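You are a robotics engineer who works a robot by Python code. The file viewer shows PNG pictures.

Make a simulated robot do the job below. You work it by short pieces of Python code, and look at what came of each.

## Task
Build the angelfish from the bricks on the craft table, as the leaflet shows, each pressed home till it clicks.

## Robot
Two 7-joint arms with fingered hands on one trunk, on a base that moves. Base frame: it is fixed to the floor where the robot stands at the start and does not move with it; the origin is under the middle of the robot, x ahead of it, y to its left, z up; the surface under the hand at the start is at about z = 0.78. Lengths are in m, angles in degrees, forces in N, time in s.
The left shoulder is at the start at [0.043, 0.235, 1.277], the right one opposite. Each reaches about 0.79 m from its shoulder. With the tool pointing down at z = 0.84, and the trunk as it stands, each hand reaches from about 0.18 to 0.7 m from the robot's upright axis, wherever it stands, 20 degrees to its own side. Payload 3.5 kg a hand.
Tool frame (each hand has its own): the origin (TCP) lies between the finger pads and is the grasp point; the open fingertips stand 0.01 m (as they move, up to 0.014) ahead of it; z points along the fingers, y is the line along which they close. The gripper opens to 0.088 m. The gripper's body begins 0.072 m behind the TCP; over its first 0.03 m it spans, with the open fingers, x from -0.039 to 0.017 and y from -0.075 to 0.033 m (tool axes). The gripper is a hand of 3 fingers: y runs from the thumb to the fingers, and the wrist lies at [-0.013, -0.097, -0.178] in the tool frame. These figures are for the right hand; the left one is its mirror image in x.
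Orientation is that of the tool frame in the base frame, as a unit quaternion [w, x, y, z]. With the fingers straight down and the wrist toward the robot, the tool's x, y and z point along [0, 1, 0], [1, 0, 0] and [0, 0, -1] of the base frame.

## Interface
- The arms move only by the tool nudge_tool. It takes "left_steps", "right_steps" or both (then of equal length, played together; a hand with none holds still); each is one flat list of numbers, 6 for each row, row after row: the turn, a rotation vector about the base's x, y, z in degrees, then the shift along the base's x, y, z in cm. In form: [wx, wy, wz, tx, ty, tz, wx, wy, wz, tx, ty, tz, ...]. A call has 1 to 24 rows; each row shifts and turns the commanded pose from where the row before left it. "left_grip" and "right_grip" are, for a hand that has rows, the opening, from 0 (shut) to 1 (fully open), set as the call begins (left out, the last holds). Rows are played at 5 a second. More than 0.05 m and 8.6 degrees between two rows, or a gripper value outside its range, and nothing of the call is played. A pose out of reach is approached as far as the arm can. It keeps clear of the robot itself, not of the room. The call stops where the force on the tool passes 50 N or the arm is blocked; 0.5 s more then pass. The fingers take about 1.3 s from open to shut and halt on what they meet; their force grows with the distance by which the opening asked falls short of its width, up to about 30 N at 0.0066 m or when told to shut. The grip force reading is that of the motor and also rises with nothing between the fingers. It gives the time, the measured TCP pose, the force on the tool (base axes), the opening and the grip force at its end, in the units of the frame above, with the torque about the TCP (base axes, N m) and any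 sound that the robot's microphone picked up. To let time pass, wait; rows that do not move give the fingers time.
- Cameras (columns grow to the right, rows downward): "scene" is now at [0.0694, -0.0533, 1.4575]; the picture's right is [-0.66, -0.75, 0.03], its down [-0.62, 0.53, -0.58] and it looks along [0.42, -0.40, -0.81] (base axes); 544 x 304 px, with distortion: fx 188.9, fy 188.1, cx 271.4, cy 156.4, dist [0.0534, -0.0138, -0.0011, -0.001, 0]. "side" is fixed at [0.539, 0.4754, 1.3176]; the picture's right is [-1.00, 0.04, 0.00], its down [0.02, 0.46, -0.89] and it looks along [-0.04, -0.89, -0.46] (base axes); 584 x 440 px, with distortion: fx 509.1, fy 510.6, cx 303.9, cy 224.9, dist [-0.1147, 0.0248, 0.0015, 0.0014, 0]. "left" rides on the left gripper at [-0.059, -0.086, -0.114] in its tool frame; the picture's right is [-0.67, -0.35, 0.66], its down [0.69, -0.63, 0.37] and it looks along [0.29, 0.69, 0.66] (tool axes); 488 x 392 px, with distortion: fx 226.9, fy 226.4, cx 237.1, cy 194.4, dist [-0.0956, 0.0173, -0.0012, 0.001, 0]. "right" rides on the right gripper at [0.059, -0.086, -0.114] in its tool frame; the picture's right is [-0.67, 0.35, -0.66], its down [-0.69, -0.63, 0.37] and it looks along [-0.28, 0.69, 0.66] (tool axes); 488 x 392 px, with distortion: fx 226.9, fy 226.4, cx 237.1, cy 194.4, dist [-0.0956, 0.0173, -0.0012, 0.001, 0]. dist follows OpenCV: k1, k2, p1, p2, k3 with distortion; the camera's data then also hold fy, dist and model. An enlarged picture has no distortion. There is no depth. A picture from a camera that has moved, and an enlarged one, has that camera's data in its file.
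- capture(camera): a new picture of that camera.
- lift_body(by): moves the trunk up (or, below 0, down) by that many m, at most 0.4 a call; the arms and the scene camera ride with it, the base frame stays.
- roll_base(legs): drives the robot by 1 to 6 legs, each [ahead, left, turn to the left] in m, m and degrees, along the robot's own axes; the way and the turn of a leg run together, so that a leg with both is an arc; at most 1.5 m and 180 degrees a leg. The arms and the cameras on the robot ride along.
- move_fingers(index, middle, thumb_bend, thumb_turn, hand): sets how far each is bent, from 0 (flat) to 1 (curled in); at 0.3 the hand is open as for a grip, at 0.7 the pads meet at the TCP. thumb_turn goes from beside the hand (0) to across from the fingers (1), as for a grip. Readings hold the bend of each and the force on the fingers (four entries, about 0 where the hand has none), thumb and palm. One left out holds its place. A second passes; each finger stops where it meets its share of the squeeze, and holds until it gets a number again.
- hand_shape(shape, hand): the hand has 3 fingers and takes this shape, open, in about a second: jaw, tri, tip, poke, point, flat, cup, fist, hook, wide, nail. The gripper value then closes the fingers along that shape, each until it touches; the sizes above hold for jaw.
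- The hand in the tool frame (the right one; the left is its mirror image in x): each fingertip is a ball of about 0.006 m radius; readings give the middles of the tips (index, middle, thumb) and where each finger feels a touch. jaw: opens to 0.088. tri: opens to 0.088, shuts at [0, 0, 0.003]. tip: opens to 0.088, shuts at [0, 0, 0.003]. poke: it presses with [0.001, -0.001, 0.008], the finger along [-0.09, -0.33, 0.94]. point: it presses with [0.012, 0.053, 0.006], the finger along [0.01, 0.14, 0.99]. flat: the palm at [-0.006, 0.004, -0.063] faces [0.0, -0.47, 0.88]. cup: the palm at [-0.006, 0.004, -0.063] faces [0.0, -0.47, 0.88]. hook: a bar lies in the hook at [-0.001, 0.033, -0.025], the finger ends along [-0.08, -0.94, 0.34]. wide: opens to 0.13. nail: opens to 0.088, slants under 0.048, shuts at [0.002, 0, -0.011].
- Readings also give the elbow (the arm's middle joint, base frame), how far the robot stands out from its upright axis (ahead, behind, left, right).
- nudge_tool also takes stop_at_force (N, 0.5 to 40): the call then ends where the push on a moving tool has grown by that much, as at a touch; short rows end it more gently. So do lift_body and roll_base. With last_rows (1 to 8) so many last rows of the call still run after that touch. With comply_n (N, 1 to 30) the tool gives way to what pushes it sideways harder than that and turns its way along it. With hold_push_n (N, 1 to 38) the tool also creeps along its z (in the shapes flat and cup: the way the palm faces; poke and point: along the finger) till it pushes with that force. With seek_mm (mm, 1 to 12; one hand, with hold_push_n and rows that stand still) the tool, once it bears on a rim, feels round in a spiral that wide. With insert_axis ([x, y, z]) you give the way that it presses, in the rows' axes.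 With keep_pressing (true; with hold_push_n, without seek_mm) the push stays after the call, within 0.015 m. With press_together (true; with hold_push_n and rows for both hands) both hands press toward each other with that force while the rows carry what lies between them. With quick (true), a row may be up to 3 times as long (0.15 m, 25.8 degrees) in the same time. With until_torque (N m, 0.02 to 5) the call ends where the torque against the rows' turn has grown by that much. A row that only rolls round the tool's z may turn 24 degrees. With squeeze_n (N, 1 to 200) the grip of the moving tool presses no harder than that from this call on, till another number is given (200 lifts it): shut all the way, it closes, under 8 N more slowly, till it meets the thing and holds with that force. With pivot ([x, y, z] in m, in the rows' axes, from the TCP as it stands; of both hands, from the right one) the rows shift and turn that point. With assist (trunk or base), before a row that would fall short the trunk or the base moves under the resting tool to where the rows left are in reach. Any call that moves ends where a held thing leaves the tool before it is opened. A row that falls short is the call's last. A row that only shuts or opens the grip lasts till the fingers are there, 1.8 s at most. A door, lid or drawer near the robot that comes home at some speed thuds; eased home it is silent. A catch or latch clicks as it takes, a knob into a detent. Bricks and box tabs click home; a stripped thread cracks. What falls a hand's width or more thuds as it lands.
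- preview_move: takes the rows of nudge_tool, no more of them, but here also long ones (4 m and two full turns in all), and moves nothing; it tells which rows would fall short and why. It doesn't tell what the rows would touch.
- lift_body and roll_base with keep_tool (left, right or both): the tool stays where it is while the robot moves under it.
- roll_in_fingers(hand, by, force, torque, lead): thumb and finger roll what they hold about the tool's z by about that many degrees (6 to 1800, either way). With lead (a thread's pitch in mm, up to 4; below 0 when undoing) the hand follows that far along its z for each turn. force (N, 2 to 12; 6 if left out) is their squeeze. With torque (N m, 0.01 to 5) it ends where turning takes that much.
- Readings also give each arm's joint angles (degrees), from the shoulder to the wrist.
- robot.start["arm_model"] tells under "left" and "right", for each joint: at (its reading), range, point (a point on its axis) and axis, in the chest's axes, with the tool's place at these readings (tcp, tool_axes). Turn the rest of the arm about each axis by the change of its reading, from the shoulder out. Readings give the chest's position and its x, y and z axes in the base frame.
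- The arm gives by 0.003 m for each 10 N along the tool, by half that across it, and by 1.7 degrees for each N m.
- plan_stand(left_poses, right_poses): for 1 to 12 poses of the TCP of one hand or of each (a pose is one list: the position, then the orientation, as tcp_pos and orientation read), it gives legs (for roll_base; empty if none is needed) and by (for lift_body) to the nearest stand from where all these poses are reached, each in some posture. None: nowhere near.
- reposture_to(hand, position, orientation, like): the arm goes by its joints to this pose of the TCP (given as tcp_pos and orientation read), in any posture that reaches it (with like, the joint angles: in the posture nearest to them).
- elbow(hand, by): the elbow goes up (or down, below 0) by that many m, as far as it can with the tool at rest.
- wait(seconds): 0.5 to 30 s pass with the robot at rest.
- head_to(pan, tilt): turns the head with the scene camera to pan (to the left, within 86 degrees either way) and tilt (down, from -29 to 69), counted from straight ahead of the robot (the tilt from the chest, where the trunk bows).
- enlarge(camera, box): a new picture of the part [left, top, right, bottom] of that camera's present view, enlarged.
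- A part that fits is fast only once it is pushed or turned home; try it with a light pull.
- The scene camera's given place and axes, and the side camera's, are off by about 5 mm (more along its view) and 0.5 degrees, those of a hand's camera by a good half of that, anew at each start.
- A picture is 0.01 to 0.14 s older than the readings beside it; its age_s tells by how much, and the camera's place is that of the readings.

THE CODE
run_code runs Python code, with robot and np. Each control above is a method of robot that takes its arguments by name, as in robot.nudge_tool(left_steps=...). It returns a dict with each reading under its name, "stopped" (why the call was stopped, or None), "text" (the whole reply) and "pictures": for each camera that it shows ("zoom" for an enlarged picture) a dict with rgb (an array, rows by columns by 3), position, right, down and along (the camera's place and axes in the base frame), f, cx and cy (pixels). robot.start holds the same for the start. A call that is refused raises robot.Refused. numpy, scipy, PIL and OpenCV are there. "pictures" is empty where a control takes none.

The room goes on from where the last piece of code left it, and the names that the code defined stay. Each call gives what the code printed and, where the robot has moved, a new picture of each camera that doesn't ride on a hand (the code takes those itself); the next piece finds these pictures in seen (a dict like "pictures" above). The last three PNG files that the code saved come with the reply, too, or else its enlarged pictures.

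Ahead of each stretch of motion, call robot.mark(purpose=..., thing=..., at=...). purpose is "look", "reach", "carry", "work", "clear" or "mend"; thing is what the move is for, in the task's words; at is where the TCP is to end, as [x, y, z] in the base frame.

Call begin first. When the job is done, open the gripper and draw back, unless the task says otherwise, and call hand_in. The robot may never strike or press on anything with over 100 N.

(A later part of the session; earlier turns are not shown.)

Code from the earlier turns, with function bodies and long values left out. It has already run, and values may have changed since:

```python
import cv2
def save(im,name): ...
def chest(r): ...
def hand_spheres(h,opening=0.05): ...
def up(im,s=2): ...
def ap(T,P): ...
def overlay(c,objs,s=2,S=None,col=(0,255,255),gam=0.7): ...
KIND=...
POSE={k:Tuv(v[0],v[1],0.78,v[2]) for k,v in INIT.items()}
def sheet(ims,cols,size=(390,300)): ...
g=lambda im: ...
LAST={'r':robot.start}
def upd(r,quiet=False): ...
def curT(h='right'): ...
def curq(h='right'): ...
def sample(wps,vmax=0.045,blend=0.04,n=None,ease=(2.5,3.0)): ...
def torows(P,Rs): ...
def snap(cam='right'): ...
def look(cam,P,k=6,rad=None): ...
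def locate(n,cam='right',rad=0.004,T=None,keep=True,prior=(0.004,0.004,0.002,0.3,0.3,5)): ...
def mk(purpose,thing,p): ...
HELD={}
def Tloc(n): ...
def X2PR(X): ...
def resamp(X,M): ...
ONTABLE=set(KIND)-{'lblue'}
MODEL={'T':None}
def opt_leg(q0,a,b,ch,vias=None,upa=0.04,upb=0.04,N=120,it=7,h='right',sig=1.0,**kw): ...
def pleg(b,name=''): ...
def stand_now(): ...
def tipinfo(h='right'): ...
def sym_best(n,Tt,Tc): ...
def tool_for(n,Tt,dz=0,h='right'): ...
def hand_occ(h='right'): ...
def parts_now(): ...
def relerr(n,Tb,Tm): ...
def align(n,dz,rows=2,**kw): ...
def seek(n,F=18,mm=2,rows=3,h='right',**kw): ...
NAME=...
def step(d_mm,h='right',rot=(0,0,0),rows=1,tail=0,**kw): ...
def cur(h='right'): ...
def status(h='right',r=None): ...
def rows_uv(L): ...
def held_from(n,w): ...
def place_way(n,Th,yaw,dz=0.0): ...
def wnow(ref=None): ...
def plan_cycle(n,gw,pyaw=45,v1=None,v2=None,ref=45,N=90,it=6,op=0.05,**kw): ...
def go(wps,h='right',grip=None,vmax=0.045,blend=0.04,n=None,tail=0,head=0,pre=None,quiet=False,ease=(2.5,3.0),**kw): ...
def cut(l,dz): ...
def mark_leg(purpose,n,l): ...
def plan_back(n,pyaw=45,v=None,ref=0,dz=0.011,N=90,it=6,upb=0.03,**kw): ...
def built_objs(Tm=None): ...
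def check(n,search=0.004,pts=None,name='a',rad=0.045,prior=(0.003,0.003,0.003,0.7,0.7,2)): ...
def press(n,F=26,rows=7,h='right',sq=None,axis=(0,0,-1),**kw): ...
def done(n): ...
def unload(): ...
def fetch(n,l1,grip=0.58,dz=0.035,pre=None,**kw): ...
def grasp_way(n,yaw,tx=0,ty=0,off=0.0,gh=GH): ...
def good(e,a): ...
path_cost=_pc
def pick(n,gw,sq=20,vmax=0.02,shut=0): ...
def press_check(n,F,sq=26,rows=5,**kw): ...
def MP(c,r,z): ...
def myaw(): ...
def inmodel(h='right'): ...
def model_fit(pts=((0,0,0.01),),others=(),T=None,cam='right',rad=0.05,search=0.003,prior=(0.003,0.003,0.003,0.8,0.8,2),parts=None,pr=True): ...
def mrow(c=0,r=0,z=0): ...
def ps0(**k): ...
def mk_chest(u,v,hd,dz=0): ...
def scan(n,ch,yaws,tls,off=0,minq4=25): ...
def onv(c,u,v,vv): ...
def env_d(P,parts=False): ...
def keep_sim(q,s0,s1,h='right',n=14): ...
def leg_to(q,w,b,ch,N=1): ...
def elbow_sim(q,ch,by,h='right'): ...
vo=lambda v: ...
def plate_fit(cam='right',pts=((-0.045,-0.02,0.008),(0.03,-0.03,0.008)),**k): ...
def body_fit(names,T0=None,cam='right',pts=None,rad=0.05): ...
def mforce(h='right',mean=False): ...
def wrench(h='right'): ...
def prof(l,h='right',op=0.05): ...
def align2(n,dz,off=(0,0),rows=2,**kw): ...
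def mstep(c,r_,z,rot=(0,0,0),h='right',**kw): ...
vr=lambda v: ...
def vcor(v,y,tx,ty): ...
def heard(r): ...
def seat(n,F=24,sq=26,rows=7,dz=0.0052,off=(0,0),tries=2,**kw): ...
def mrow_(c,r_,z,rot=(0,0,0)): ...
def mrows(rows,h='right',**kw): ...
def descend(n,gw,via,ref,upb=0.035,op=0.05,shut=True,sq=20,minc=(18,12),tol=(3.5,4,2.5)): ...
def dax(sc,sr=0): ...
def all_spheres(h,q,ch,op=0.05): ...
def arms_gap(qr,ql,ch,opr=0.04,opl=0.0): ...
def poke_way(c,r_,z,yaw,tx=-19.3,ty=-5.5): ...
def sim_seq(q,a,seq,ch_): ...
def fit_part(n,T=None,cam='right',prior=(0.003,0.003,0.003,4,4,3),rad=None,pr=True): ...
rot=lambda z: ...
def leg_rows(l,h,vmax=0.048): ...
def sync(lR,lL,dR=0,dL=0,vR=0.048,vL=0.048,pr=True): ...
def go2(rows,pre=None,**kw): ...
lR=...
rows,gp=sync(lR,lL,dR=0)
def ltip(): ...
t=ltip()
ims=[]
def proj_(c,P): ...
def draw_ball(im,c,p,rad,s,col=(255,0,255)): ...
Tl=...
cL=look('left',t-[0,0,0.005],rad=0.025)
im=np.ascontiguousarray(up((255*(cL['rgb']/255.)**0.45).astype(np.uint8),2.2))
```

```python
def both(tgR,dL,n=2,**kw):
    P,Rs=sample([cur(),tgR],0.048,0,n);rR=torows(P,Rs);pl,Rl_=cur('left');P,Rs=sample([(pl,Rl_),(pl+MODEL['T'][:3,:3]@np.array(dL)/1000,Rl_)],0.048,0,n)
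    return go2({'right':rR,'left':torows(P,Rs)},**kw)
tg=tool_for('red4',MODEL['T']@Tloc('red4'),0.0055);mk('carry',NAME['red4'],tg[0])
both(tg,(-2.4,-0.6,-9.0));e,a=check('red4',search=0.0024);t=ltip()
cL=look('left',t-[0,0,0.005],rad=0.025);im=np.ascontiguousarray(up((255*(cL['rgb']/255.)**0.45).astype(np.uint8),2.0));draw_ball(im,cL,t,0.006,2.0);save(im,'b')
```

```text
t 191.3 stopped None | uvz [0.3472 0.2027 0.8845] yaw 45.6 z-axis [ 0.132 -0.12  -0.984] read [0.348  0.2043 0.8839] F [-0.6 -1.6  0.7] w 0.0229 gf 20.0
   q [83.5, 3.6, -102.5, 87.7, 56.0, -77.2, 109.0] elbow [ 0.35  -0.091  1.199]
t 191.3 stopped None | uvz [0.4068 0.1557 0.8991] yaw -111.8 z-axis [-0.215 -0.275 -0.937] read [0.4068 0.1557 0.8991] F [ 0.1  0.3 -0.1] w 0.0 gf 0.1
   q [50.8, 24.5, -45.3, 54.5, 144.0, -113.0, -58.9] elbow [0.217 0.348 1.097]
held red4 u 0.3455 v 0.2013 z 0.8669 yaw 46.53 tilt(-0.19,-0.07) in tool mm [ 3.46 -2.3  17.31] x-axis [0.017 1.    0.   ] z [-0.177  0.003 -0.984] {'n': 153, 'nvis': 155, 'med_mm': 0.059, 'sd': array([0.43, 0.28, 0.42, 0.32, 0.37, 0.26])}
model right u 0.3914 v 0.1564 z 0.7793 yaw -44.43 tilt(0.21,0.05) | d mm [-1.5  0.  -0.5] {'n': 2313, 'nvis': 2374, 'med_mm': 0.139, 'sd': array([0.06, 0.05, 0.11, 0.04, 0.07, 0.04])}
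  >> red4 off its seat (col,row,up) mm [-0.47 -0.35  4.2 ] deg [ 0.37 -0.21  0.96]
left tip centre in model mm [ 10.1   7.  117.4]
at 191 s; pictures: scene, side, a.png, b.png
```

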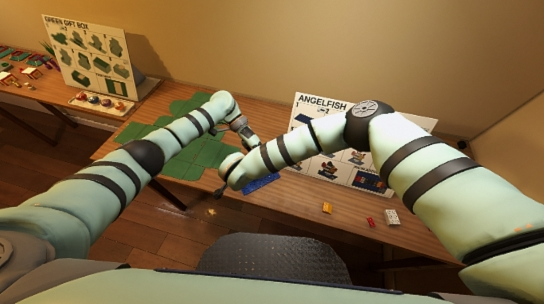

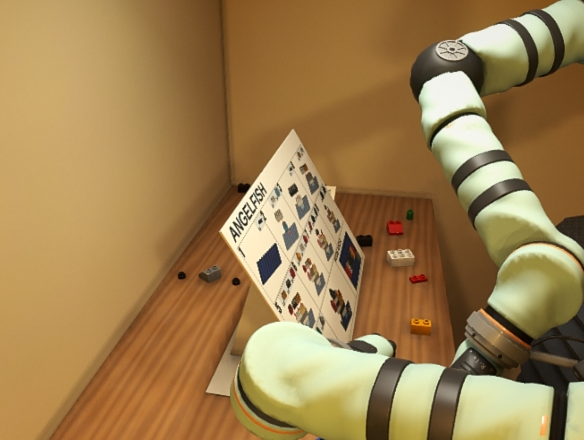

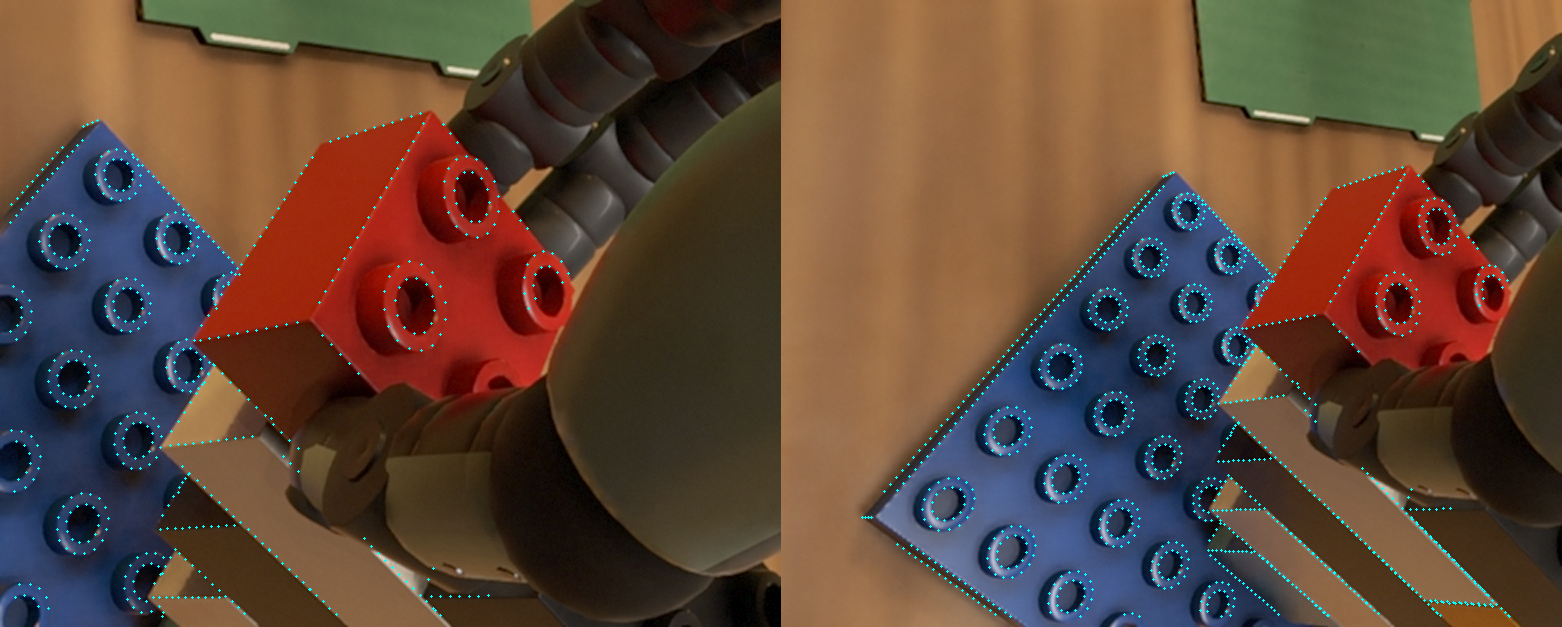

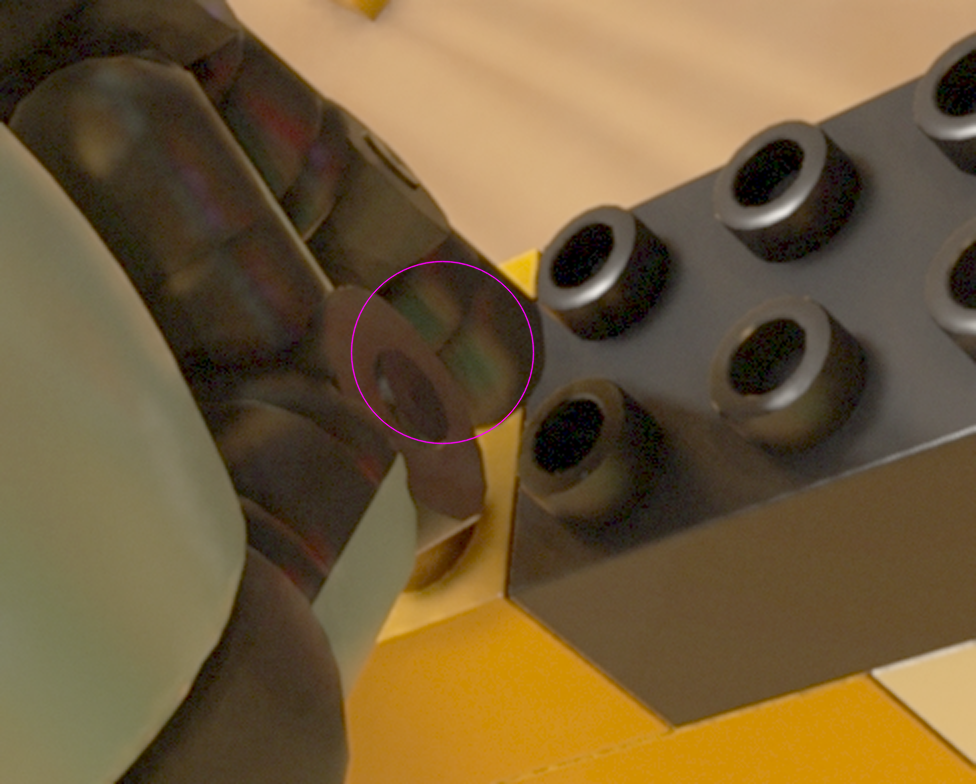

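```python
mk('work','the fish\'s back, to steady it',cur('left')[0]-[0,0,0.005])
r=upd(robot.nudge_tool(left_steps=[0]*6*7,hold_push_n=20,insert_axis=[0,0,-1],comply_n=1,keep_pressing=True));status('left',r);tipinfo('left');wrench('left');status('right')
e,a=check('red4',search=0.0024);t=ltip()
cL=look('left',t-[0,0,0.005],rad=0.025);im=np.ascontiguousarray(up((255*(cL['rgb']/255.)**0.45).astype(np.uint8),2.0));draw_ball(im,cL,t,0.006,2.0);save(im,'b')
```

```text
t 192.8 stopped None | uvz [0.4074 0.1568 0.8915] yaw -111.7 z-axis [-0.211 -0.278 -0.937] read [0.4074 0.1568 0.8915] F [-1.3  0.2 20. ] w 0.0 gf 0.2
   q [51.0, 23.2, -45.1, 51.4, 143.7, -113.4, -60.8] elbow [0.216 0.344 1.094]
   t 192.8 tips [[-0.0018, 0.0013, 0.0032], [0.0075, -0.003, -0.0398], [-0.0048, -0.0033, -0.0338]] ff [19.9, 0.0, 0.0, 0.0, 0.0, 0.1] w 0.0 gf 0.2
   on model F(col,row,z) [  1.    0.8 -20. ] line at neck joints (col,row) mm [array([14.4, 14.2]), array([15.4, 15. ])]
t 192.8 stopped None | uvz [0.3471 0.2024 0.8841] yaw 45.6 z-axis [ 0.131 -0.119 -0.984] read [0.3474 0.2037 0.885 ] F [ 0.2 -0.1 -0.3] w 0.0229 gf 20.0
   q [83.5, 3.6, -102.5, 87.5, 56.0, -76.9, 108.7] elbow [ 0.349 -0.095  1.197]
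held red4 u 0.3453 v 0.2011 z 0.8664 yaw 46.60 tilt(-0.19,-0.15) in tool mm [ 3.46 -2.25 17.35] x-axis [ 0.018  1.    -0.   ] z [-0.177  0.003 -0.984] {'n': 152, 'nvis': 155, 'med_mm': 0.055, 'sd': array([0.43, 0.28, 0.42, 0.31, 0.36, 0.26])}
model right u 0.3919 v 0.1567 z 0.7781 yaw -44.38 tilt(0.35,0.02) | d mm [ 0.5  0.4 -1.2] {'n': 2342, 'nvis': 2407, 'med_mm': 0.147, 'sd': array([0.06, 0.05, 0.11, 0.05, 0.07, 0.04])}
  >> red4 off its seat (col,row,up) mm [-0.64 -1.28  4.8 ] deg [ 0.49 -0.27  0.98]
left tip centre in model mm [  9.5   7.5 111.1]
at 193 s; pictures: scene, side, a.png, b.png
```

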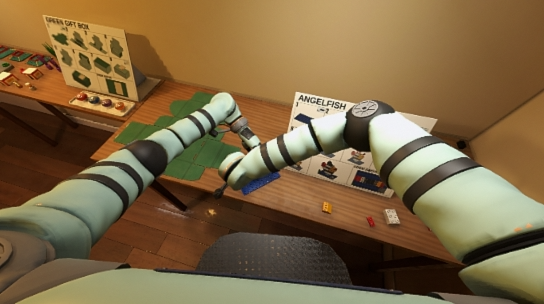

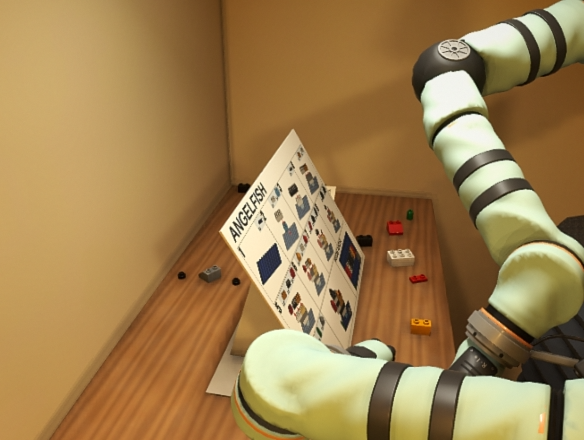

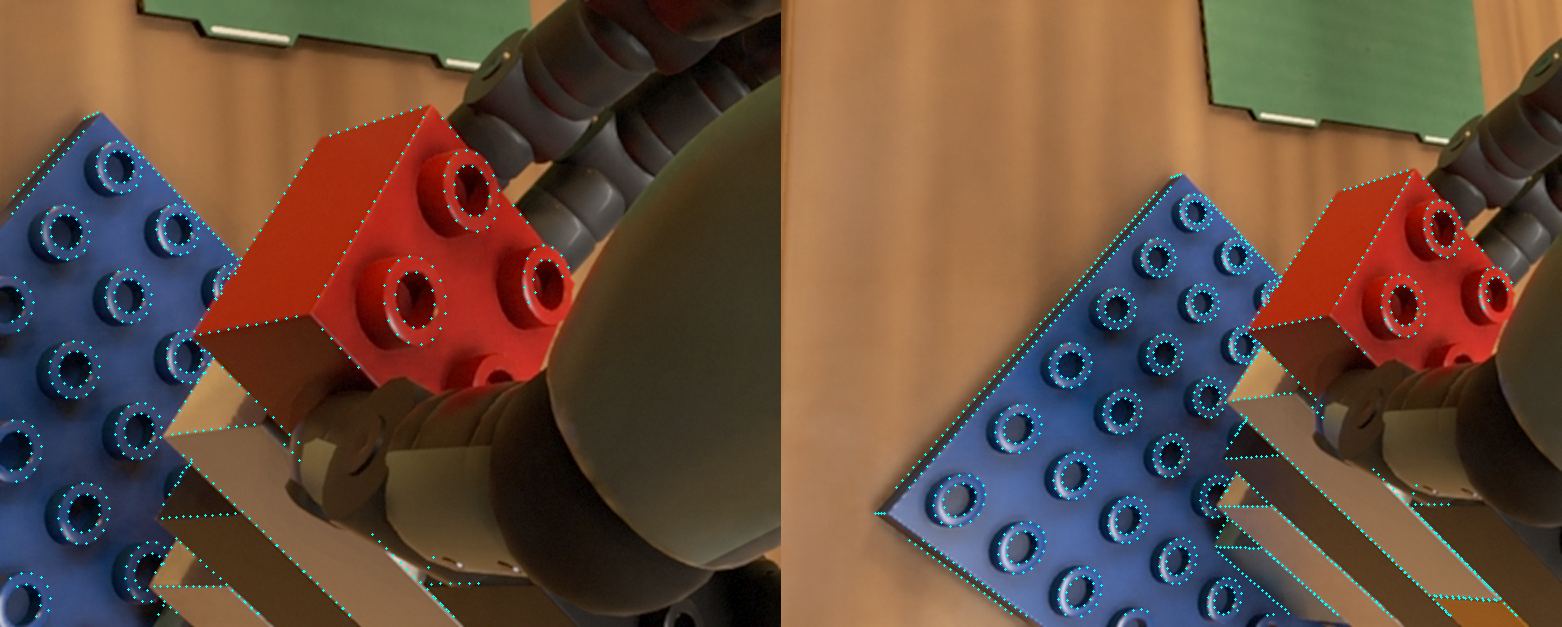

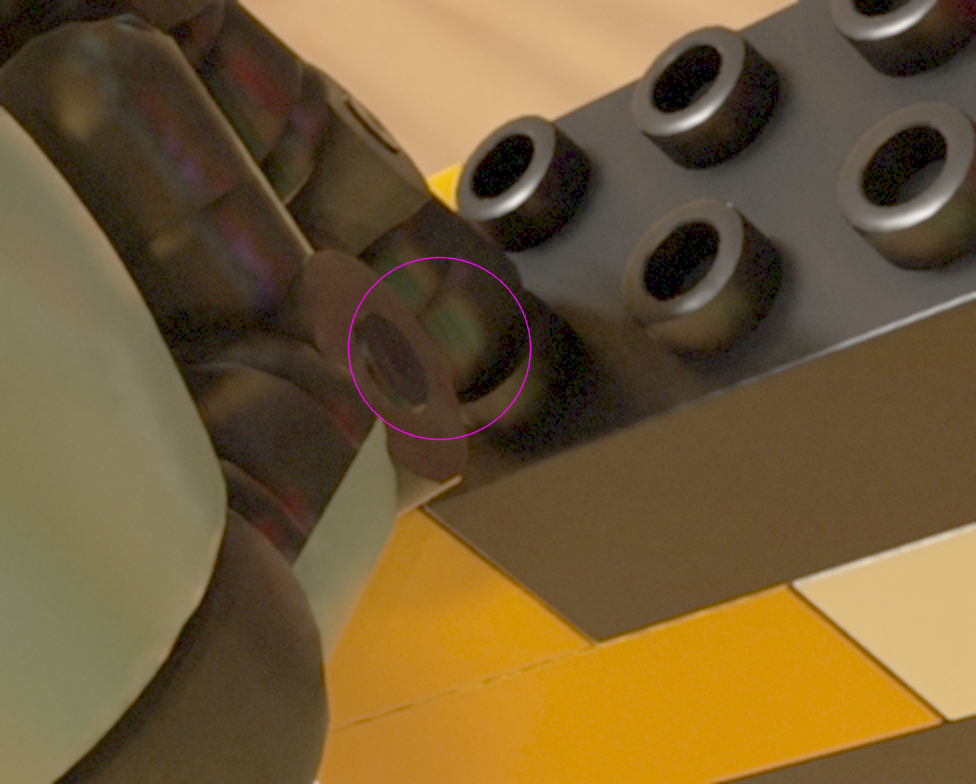

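```python
mk('carry',NAME['red4'],cur()[0])
mrows([mrow_(0.6,1.1,-0.2,(0,0,-0.9))]);e,a=check('red4',search=0.0024);wrench('left')
if np.linalg.norm(e[:2])<0.00075 and abs(a[2])<1.0:
    r=press('red4',10,rows=7,axis=dax(0.25,0),comply_n=1);wrench();wrench('left');e,a=check('red4');print(heard(r))
```

```text
t 193.3 stopped None | uvz [0.3492 0.2039 0.8843] yaw 44.5 z-axis [ 0.13  -0.123 -0.984] read [0.3499 0.2043 0.8842] F [ 0.9 -0.9 -0.3] w 0.0229 gf 19.7
   q [83.4, 3.2, -102.3, 86.8, 56.6, -77.7, 109.3] elbow [ 0.348 -0.093  1.197]
held red4 u 0.3475 v 0.2026 z 0.8666 yaw 45.54 tilt(-0.27,-0.08) in tool mm [ 3.46 -2.24 17.34] x-axis [ 0.018  1.    -0.001] z [-0.177  0.002 -0.984] {'n': 152, 'nvis': 155, 'med_mm': 0.054, 'sd': array([0.42, 0.28, 0.41, 0.31, 0.36, 0.26])}
model right u 0.3929 v 0.1575 z 0.7786 yaw -44.47 tilt(0.31,0.01) | d mm [1.  0.8 0.5] {'n': 2432, 'nvis': 2489, 'med_mm': 0.144, 'sd': array([0.06, 0.05, 0.11, 0.04, 0.07, 0.03])}
  >> red4 off its seat (col,row,up) mm [-0.29  0.02  4.58] deg [ 0.47 -0.35  0.02]
   on model F(col,row,z) [  1.5   0.7 -20.3] line at neck joints (col,row) mm [array([13.3,  9.9]), array([14.7, 10.6])]
t 194.9 stopped None | uvz [0.3496 0.2036 0.8792] yaw 44.7 z-axis [ 0.131 -0.119 -0.984] read [0.3481 0.2035 0.8774] F [-0.7  2.1  9.4] w 0.0223 gf 20.2
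   q [82.5, 3.0, -102.8, 85.8, 55.3, -76.7, 108.9] elbow [ 0.343 -0.091  1.196]
   >> heard: click
   t 194.9 tips [[0.0051, 0.0167, 0.003], [-0.01, 0.0182, 0.0031], [-0.0015, -0.0204, 0.0016]] ff [13.2, 6.9, 0.0, 0.0, 19.3, 0.1] w 0.0223 gf 20.2
   mean [0.26, 1.93, 5.18] torque [-0.07, 0.02, 0.01]
   on model F(col,row,z) [ 2.  -0.9 -9.4] line at neck joints (col,row) mm [array([-42.5, -11.3]), array([-38.3, -13.2])]
   on model F(col,row,z) [  0.6   1.  -18.7] line at neck joints (col,row) mm [array([12.3, 12.2]), array([12.9, 13.3])]
held red4 u 0.3480 v 0.2025 z 0.8623 yaw 45.71 tilt(-0.78,0.17) in tool mm [ 3.32 -2.11 16.56] x-axis [ 0.018  1.    -0.001] z [-0.165  0.002 -0.986] {'n': 154, 'nvis': 155, 'med_mm': 0.051, 'sd': array([0.42, 0.27, 0.41, 0.31, 0.36, 0.26])}
model right u 0.3928 v 0.1577 z 0.7800 yaw -44.37 tilt(0.26,-0.00) | d mm [-0.   0.2  1.4] {'n': 2312, 'nvis': 2361, 'med_mm': 0.148, 'sd': array([0.07, 0.05, 0.11, 0.05, 0.07, 0.04])}
  >> red4 off its seat (col,row,up) mm [ 0.38  0.43 -1.1 ] deg [ 0.6  -0.87  0.08]
['heard: click']
at 195 s; pictures: scene, side, a.png
```

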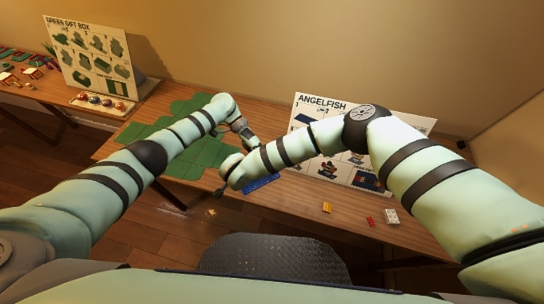

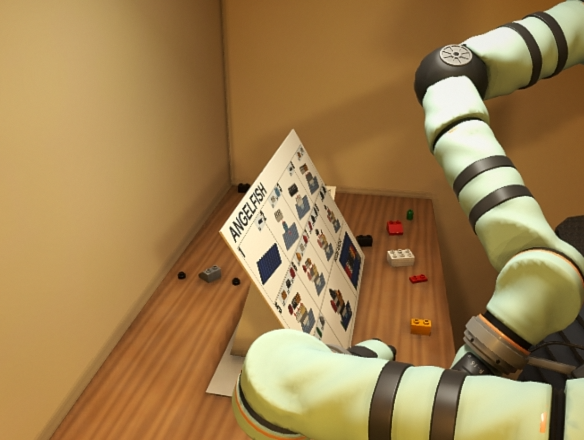

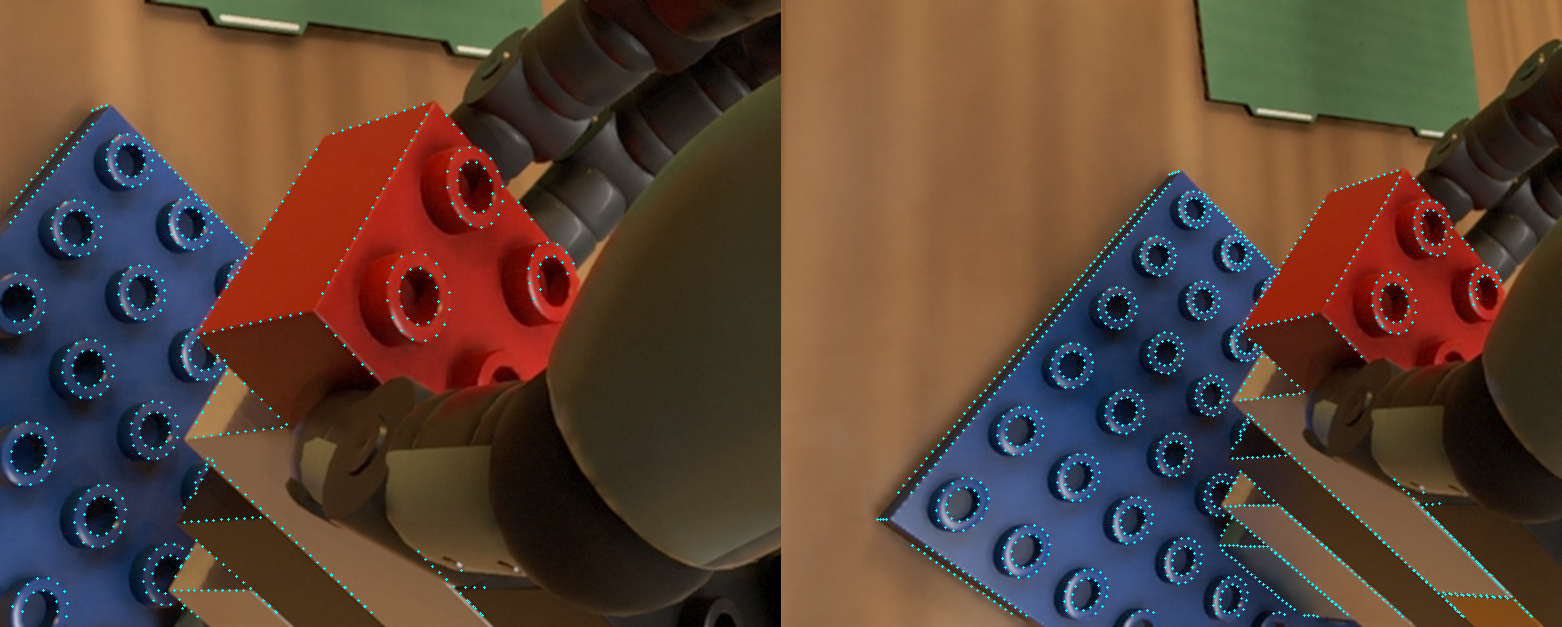

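```python
done('red4');ch=chest(LAST['r'])
gw=grasp_way('redS',193,0,-14,off=0.0045,gh=0.0165);print(gw)
vS=[[0.315,0.16,0.945],[0.33,0.02,0.93],[0.36,-0.22,0.885],[0.38,-0.42,0.87]]
best=None
for k in range(2):
    l=opt_leg(curq(),wnow(45),gw,ch,vias=vS,upa=0.035,upb=0.05,skip=('redS',),N=110,it=6,endm=0.01,sig=0.5);pleg(l)
    l['gap']=min(arms_gap(q,curq('left'),ch,0.05)[0] for q in l['Q']);print('   gap',l['gap'])
    if best is None or l['cost']-0.02*min(l['gap'],25)<best['cost']-0.02*min(best['gap'],25): best=l
l1=best;prof(l1)
```

```text
[  0.3779  -0.474    0.7955 192.8655   0.     -14.    ]
 cost 1.10 arm/hand/self/joint/err/viol/len [67 32 69 17  2  0 95] qend [  57   63 -122   51  -69   88  -54]
   gap 17
 cost 1.08 arm/hand/self/joint/err/viol/len [67 32 67 18  2  0 92] qend [  58   63 -125   51  -66   87  -54]
   gap 12
0 part 0.00 [  0.35   0.2    0.88  44.69  -0.56 -10.19] [  82    3 -103   86   55  -76  108] 222 184 26
2 part 0.06 [  0.35   0.2    0.91  44.9   -0.58 -10.22] [  85    5 -101   90   59  -79  109] 233 192 28
4 part 0.15 [  0.35   0.19   0.93  48.63  -1.   -10.68] [  88    9 -100   97   59  -79  108] 236 198 32
6 part 0.20 [  0.34   0.17   0.94  54.49  -1.69 -11.38] [  88   14 -101  104   55  -77  105] 231 195 37
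8 part 0.26 [  0.34   0.15   0.94  60.91  -2.67 -12.02] [  88   19 -103  111   48  -73  102] 229 187 33
10 part 0.31 [  0.34   0.11   0.93  66.99  -4.08 -12.3 ] [  86   28 -107  118   38  -67   99] 224 169 26
12 part 0.37 [  0.35   0.06   0.93  71.93  -5.23 -12.25] [  84   37 -110  123   27  -59   94] 226 154 21
14 part 0.42 [  0.35   0.02   0.92  78.06  -5.77 -12.3 ] [  83   46 -114  126   15  -47   88] 218 148 18
16 part 0.45 [  0.35  -0.03   0.91  86.06  -5.67 -12.62] [  82   55 -119  127    2  -33   81] 200 146 17
18 part 0.48 [  0.35  -0.07   0.9   94.66  -5.18 -13.05] [  81   63 -122  125  -10  -18   73] 184 144 19
20 part 0.52 [  0.35  -0.12   0.9  103.45  -4.55 -13.49] [  78   70 -122  123  -22   -3   66] 168 138 21
22 part 0.54 [  0.35  -0.16   0.89 112.35  -3.85 -13.86] [  74   76 -118  119  -31   13   55] 152 131 25
24 part 0.57 [  0.35  -0.2    0.89 121.27  -3.16 -14.12] [  70   80 -115  114  -37   28   43] 135 123 30
26 part 0.60 [  0.35  -0.24   0.88 130.14  -2.53 -14.21] [  68   82 -114  107  -41   42   29] 116 113 33
28 part 0.63 [  0.36  -0.28   0.88 138.85  -1.97 -14.15] [  68   83 -115  100  -46   55   16] 100 102 32
30 part 0.65 [  0.37  -0.32   0.88 147.33  -1.5  -14.  ] [  68   82 -116   92  -51   66    4] 92 90 31
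32 part 0.69 [  0.37  -0.36   0.87 155.49  -1.1  -13.82] [  68   80 -117   84  -55   76   -8] 89 86 30
34 part 0.72 [  0.38  -0.39   0.87 163.27  -0.78 -13.68] [  68   78 -118   77  -60   83  -19] 91 93 29
36 part 0.75 [  0.38  -0.42   0.86 170.59  -0.53 -13.64] [  67   76 -120   71  -63   87  -29] 95 99 27
38 part 0.79 [  0.38  -0.44   0.86 177.39  -0.33 -13.68] [  66   73 -121   67  -66   89  -37] 98 91 26
40 part 0.82 [  0.38  -0.45   0.85 183.63  -0.18 -13.78] [  65   72 -122   63  -69   89  -43] 100 79 25
42 part 0.87 [  0.38  -0.47   0.83 189.26  -0.07 -13.91] [  63   70 -123   60  -70   89  -48] 100 66 24
44 part 0.97 [  0.38  -0.47   0.81 192.78  -0.   -14.  ] [  59   66 -122   54  -70   88  -52] 79 43 25
at 195 s; pictures: none, as the robot has not moved
```

```python
OTHER={'S':None}
if '_pc0' not in globals(): _pc0=path_cost
def path_cost(h,Q0,X,ch,**kw):
    cost,Q,info=_pc0(h,Q0,X,ch,**kw)
    if OTHER['S'] is not None and h=='right':
        Xr,_=resamp(X,46);P,Rm=X2PR(Xr);H=hand_spheres(h,kw.get('op',0.05));Y=np.einsum('nmij,kj->nmki',Rm,H[:,:3])+P[:,:,None];S_=OTHER['S']
        d=(np.linalg.norm(Y[:,:,:,None]-S_[:,:3],axis=4)-H[:,3][:,None]-S_[:,3]).min((2,3))
        lim=np.minimum(0.032,np.minimum(d[:,:1],d[:,-1:]));cost=cost+30*np.maximum(lim-d,0).max(1);info=np.c_[info,d.min(1)*1000]
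    return cost,Q,info
def left_spheres(dp=(0,0,0)):
    S_=all_spheres('left',curq('left'),chest(LAST['r']),0.0);S_=np.vstack([S_[[0,3,6,8,9,10,11,12,13,14,15,16,17]],S_[-4:]]);S_[:,:3]+=dp;return S_
OTHER['S']=left_spheres(MODEL['T'][:3,:3]@[0,0.004,0.012])
l1=opt_leg(curq(),wnow(45),gw,ch,vias=vS,upa=0.035,upb=0.05,skip=('redS',),N=120,it=7,endm=0.01,sig=0.6);pleg(l1);print(l1['X'][::8].round(3))
```

```text
cost 1.09 arm/hand/self/joint/err/viol/len [63 32 58 19  2  0 91 32] qend [  57   63 -122   51  -69   88  -54]
[[  0.35    0.204   0.879  44.687  -0.561 -10.192]
 [  0.348   0.202   0.912  45.481  -0.7   -10.211]
 [  0.338   0.194   0.929  50.946  -1.662 -10.342]
 [  0.323   0.161   0.933  62.49   -3.711 -10.534]
 [  0.322   0.082   0.92   77.952  -6.213 -10.683]
 [  0.331  -0.031   0.9    98.683  -7.139 -11.685]
 [  0.344  -0.159   0.882 124.584  -5.451 -13.608]
 [  0.37   -0.293   0.869 149.58   -3.207 -14.191]
 [  0.393  -0.403   0.855 170.056  -1.516 -13.698]
 [  0.389  -0.455   0.837 184.555  -0.506 -13.742]
 [  0.38   -0.471   0.819 191.606  -0.076 -13.958]
 [  0.378  -0.474   0.799 192.864  -0.    -14.   ]]
at 195 s; pictures: none, as the robot has not moved
```

```python
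mk('clear',NAME['red4'],cur()[0])
r=mrows([mrow_(-0.3,0,1.8),mrow_(0,0,0.5)],right_grip=0.58);wrench('left')
def left_off(rows=5):
    mk('clear','the fish\'s back, to steady it',cur('left')[0]+[0,0,0.002])
    r=upd(robot.nudge_tool(left_steps=[0]*6*rows,hold_push_n=1,insert_axis=[0,0,-1],comply_n=1));status('left',r);print('   left on model',mforce('left').round(1));return r
r=left_off()
```

```text
t 195.9 stopped None | uvz [0.3497 0.2021 0.8774] yaw 44.5 z-axis [ 0.131 -0.121 -0.984] read [0.3515 0.2035 0.877 ] F [-0.2  0.2 -0.9] w 0.042 gf 0.1
   q [82.4, 3.1, -102.8, 85.8, 55.4, -76.7, 108.8] elbow [ 0.351 -0.093  1.192]
   on model F(col,row,z) [  1.1   0.9 -19.4] line at neck joints (col,row) mm [array([13.3, 12.7]), array([14.5, 13.6])]
t 197.3 stopped None | uvz [0.4079 0.156  0.8926] yaw -111.8 z-axis [-0.211 -0.276 -0.938] read [0.4079 0.156  0.8926] F [-0.7 -0.6  3. ] w 0.0 gf 0.1
   q [50.6, 23.9, -45.2, 53.3, 143.6, -113.1, -59.8] elbow [0.215 0.344 1.092]
   left on model [ 0.  1. -3.]
at 197 s; pictures: scene, side
```

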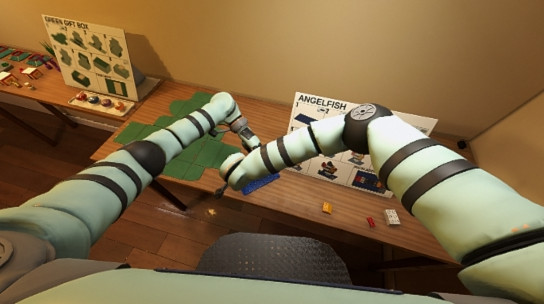

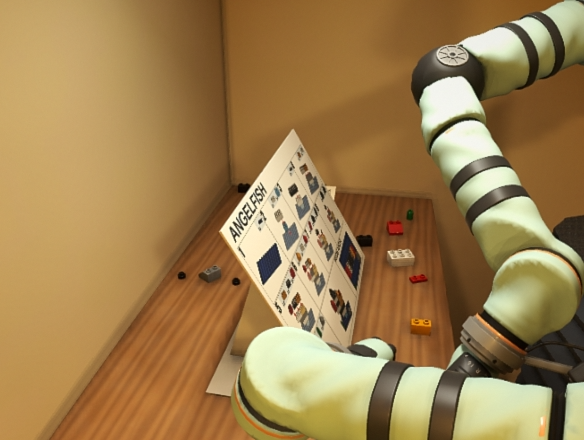

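```python
def with_left(l,lrows,vmax=0.048,head=0):
    P,Rs=leg_rows(l,'right',vmax);rR=np.vstack([np.zeros((head,6)),torows(P,Rs)]);rL=np.zeros_like(rR);lrows=np.array(lrows);rL[:len(lrows)]=lrows;return {'right':rR,'left':rL}
l=cut(l1,0.04);rows=with_left(l,[mrow_(0,0,3),mrow_(0,0,5),mrow_(0,0,3)])
mark_leg('reach','redS',l);r=go2(rows,right_grip=0.58)
T,c=locate('redS',rad=0.005,prior=(0.004,0.004,0.004,0.4,0.4,5));POSE['redS']=T;save(overlay(c,[(KIND['redS'],T)],1.6),'a');save(up(snap('left')['rgb'],2),'b')
```

```text
t 202.6 stopped None | uvz [ 0.3837 -0.4594  0.8331] yaw -173.0 z-axis [-0.036  0.238 -0.971] read [ 0.385  -0.4612  0.8324] F [-0.6 -0.1  0.9] w 0.0502 gf 0.1
   q [63.6, 70.3, -122.0, 61.9, -70.2, 88.8, -45.5] elbow [ 0.305 -0.439  1.228]
t 202.6 stopped None | uvz [0.4043 0.158  0.9035] yaw -111.7 z-axis [-0.213 -0.272 -0.938] read [0.4043 0.158  0.9035] F [1.  0.  0.4] w 0.0 gf 0.0
   q [50.6, 25.2, -45.1, 55.6, 144.4, -113.3, -58.1] elbow [0.211 0.353 1.097]
redS right u 0.3804 v -0.4653 z 0.7787 yaw 103.15 tilt(0.20,0.01) | d mm [ 2.   1.6 -0.7] {'n': 218, 'nvis': 219, 'med_mm': 0.047, 'sd': array([0.22, 0.23, 0.34, 0.21, 0.17, 0.19])}
at 203 s; pictures: scene, side, a.png, b.png
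```

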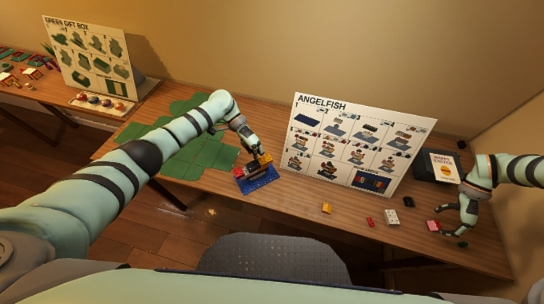

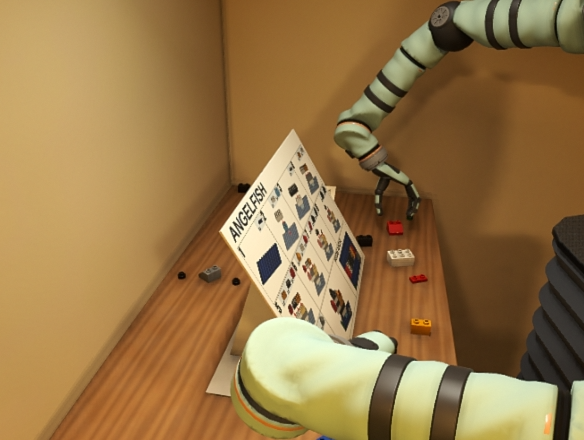

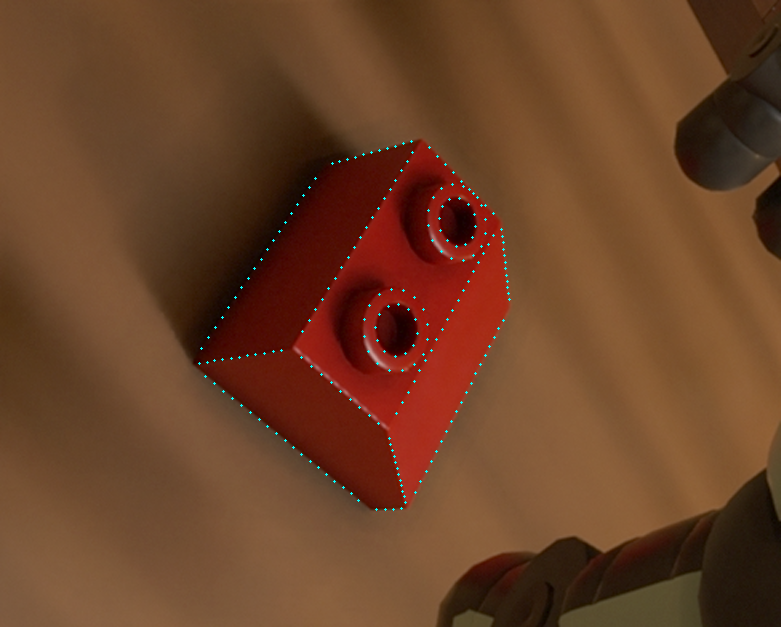

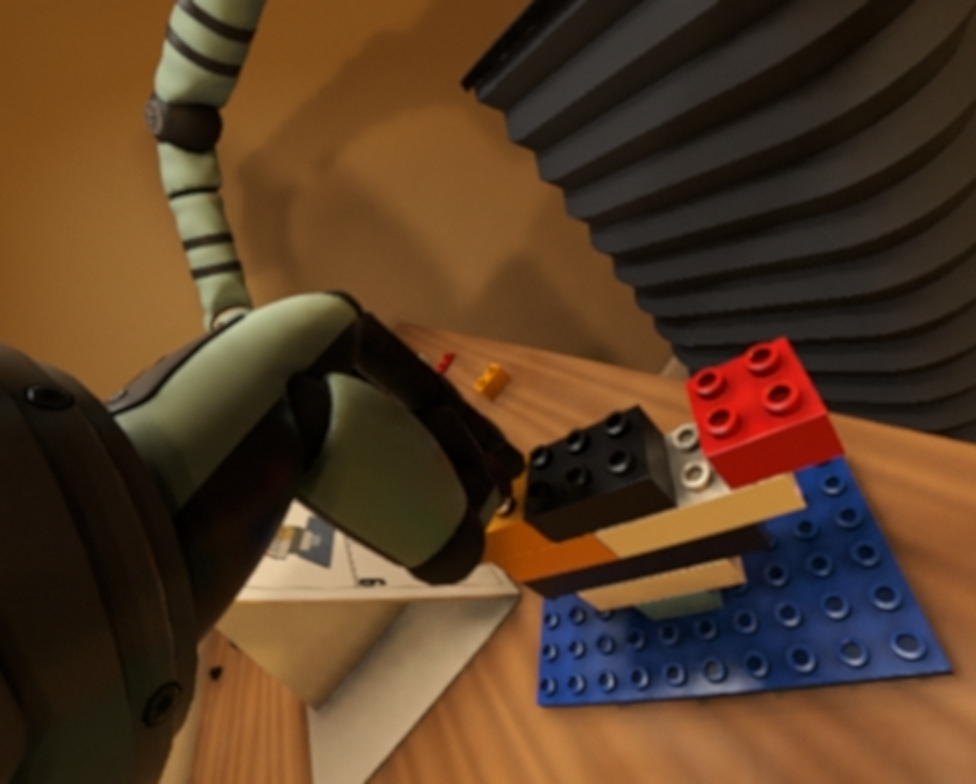

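```python
OTHER['S']=None
gw=grasp_way('redS',193,0,-14,off=0.0045,gh=0.0165)
descend('redS',gw,list(gw[:3]+[0,0.002,0.026]),190,upb=0.018,tol=(2.2,4,2.2))
if 'redS' not in ONTABLE:
    OTHER['S']=left_spheres()
    l2=plan_back('redS',v=[[0.38,-0.42,0.87],[0.35,-0.2,0.89],[0.32,0.02,0.935],[0.315,0.16,0.955]],ref=193,dz=0.012,N=120,it=7,upb=0.03,sig=0.6);print(l2['X'][::8].round(3))
```

```text
cost 0.05 arm/hand/self/joint/err/viol/len [ 65  30 287  25   0   0   4] qend [  58   64 -121   52  -70   87  -53]
t 203.5 stopped None | uvz [ 0.3796 -0.4714  0.7938] yaw -166.8 z-axis [-0.059  0.233 -0.971] read [ 0.3801 -0.4741  0.7933] F [-0.4  0.  -0.2] w 0.0502 gf 0.0
   q [57.7, 64.2, -121.3, 53.3, -70.5, 86.8, -51.8] elbow [ 0.308 -0.424  1.196]
   rows 2 err mm [-0.4  0.9 -1. ] deg [-0.14  0.21  0.05]
redS right u 0.3804 v -0.4653 z 0.7790 yaw 103.33 tilt(0.40,-0.11) | d mm [-0.  -0.1  0.3] {'n': 150, 'nvis': 152, 'med_mm': 0.057, 'sd': array([0.33, 0.43, 0.39, 0.27, 0.24, 0.31])}
in tool [-2.1 -2.2 15.7] expected [-2.7 -2.  17.3]
t 205.0 stopped None | uvz [ 0.3797 -0.4716  0.7938] yaw -166.8 z-axis [-0.058  0.232 -0.971] read [ 0.3803 -0.4743  0.7934] F [-0.3  0.3  0. ] w 0.0263 gf 20.1
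   q [57.8, 64.2, -121.3, 53.3, -70.6, 86.8, -51.6] elbow [ 0.305 -0.426  1.199]
   tips [[0.005, 0.0171, 0.0032], [-0.0087, 0.018, 0.0029], [0.0001, -0.0233, 0.0021]] ff [9.2, 3.5, 0.0, 0.0, 12.4, 0.0]
held redS u 0.3808 v -0.4653 z 0.7791 yaw 104.58 tilt(0.50,0.56) in tool mm [-2.2  -2.62 15.76] x-axis [-0.969  0.024  0.246] z [-0.246 -0.008 -0.969] {'n': 122, 'nvis': 125, 'med_mm': 0.06, 'sd': array([0.41, 0.58, 0.5 , 0.47, 0.38, 0.42])}
  back  cost 1.09 arm/hand/self/joint/err/viol/len [64 29 50 16  2  0 91 34] qend [ 79   3 -94  87  60 -90 104]
[[  0.38   -0.472   0.794 193.179  -0.184 -13.831]
 [  0.379  -0.47    0.812 191.741  -0.267 -14.139]
 [  0.375  -0.46    0.828 181.881  -0.851 -16.215]
 [  0.361  -0.416   0.845 162.672  -2.314 -18.888]
 [  0.334  -0.308   0.854 141.505  -4.69  -18.124]
 [  0.321  -0.168   0.868 118.509  -6.686 -15.499]
 [  0.332  -0.04    0.896  93.91   -6.87  -13.872]
 [  0.327   0.068   0.922  74.379  -4.794 -13.616]
 [  0.315   0.147   0.936  60.751  -1.885 -14.015]
 [  0.328   0.19    0.933  50.508  -0.157 -14.127]
 [  0.343   0.206   0.923  45.189   0.501 -14.089]
 [  0.345   0.209   0.911  44.235   0.615 -14.08 ]]
at 205 s; pictures: scene, side, a.png
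```

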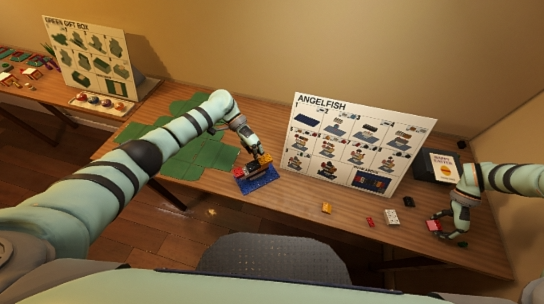

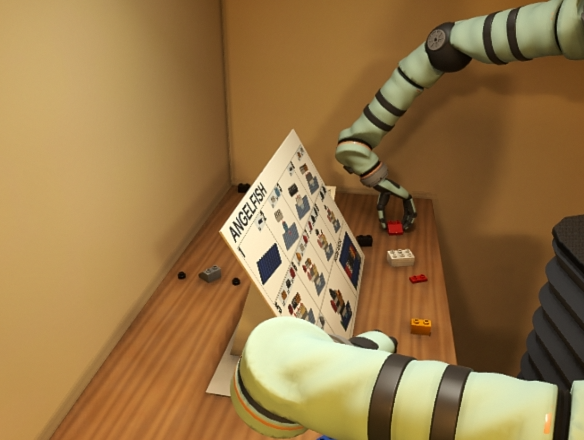

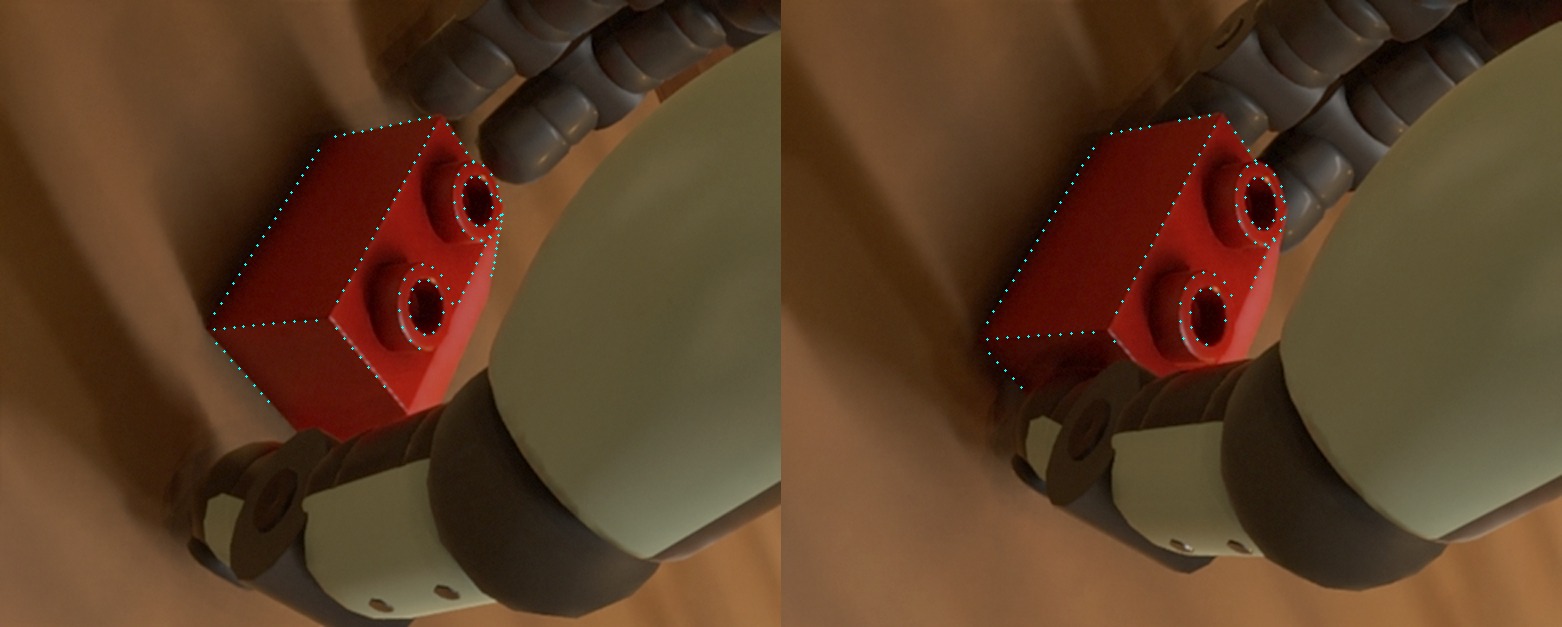

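```python
rows=with_left(l2,[np.zeros(6)]);rows['left'][-4:-1]=[mrow_(0,0,-2),mrow_(0,0,-3),mrow_(0,0,-2)]
mark_leg('carry','redS',l2);r=go2(rows);e,a=check('redS');t=ltip()
def lview(s=1.6):
    t=ltip();cL=look('left',t-[0,0,0.005],rad=0.025);im=np.ascontiguousarray(up((255*(cL['rgb']/255.)**0.45).astype(np.uint8),s));save(im,'b')
lview()
```

```text
t 210.6 stopped None | uvz [0.3428 0.2075 0.909 ] yaw 44.0 z-axis [ 0.156 -0.187 -0.97 ] read [0.3438 0.207  0.907 ] F [-0.2 -1.1  0. ] w 0.0229 gf 20.8
   q [77.1, 2.6, -91.4, 88.0, 59.8, -93.2, 103.5] elbow [ 0.34  -0.095  1.168]
t 210.6 stopped None | uvz [0.4053 0.1578 0.8967] yaw -111.9 z-axis [-0.215 -0.273 -0.938] read [0.4053 0.1578 0.8967] F [ 0.2 -0.2  0. ] w 0.0 gf 0.1
   q [50.6, 24.4, -45.0, 54.4, 143.8, -113.1, -59.0] elbow [0.214 0.348 1.093]
held redS u 0.3447 v 0.2007 z 0.8946 yaw -45.59 tilt(0.84,1.55) in tool mm [-2.46 -3.11 15.52] x-axis [-0.972  0.007  0.234] z [-0.234  0.011 -0.972] {'n': 118, 'nvis': 120, 'med_mm': 0.065, 'sd': array([0.44, 0.57, 0.5 , 0.47, 0.41, 0.4 ])}
model right u 0.3923 v 0.1576 z 0.7787 yaw -44.42 tilt(0.23,-0.08) | d mm [-0.5 -0.1 -1.3] {'n': 2809, 'nvis': 2881, 'med_mm': 0.147, 'sd': array([0.06, 0.04, 0.11, 0.03, 0.03, 0.03])}
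  >> redS off its seat (col,row,up) mm [-0.62 -2.74 13.25] deg [-1.58 -0.72 -1.18]
left tip centre in model mm [  6.8   7.4 115.8]
left tip centre in model mm [  6.8   7.4 115.8]
at 211 s; pictures: scene, side, a.png, b.png
```

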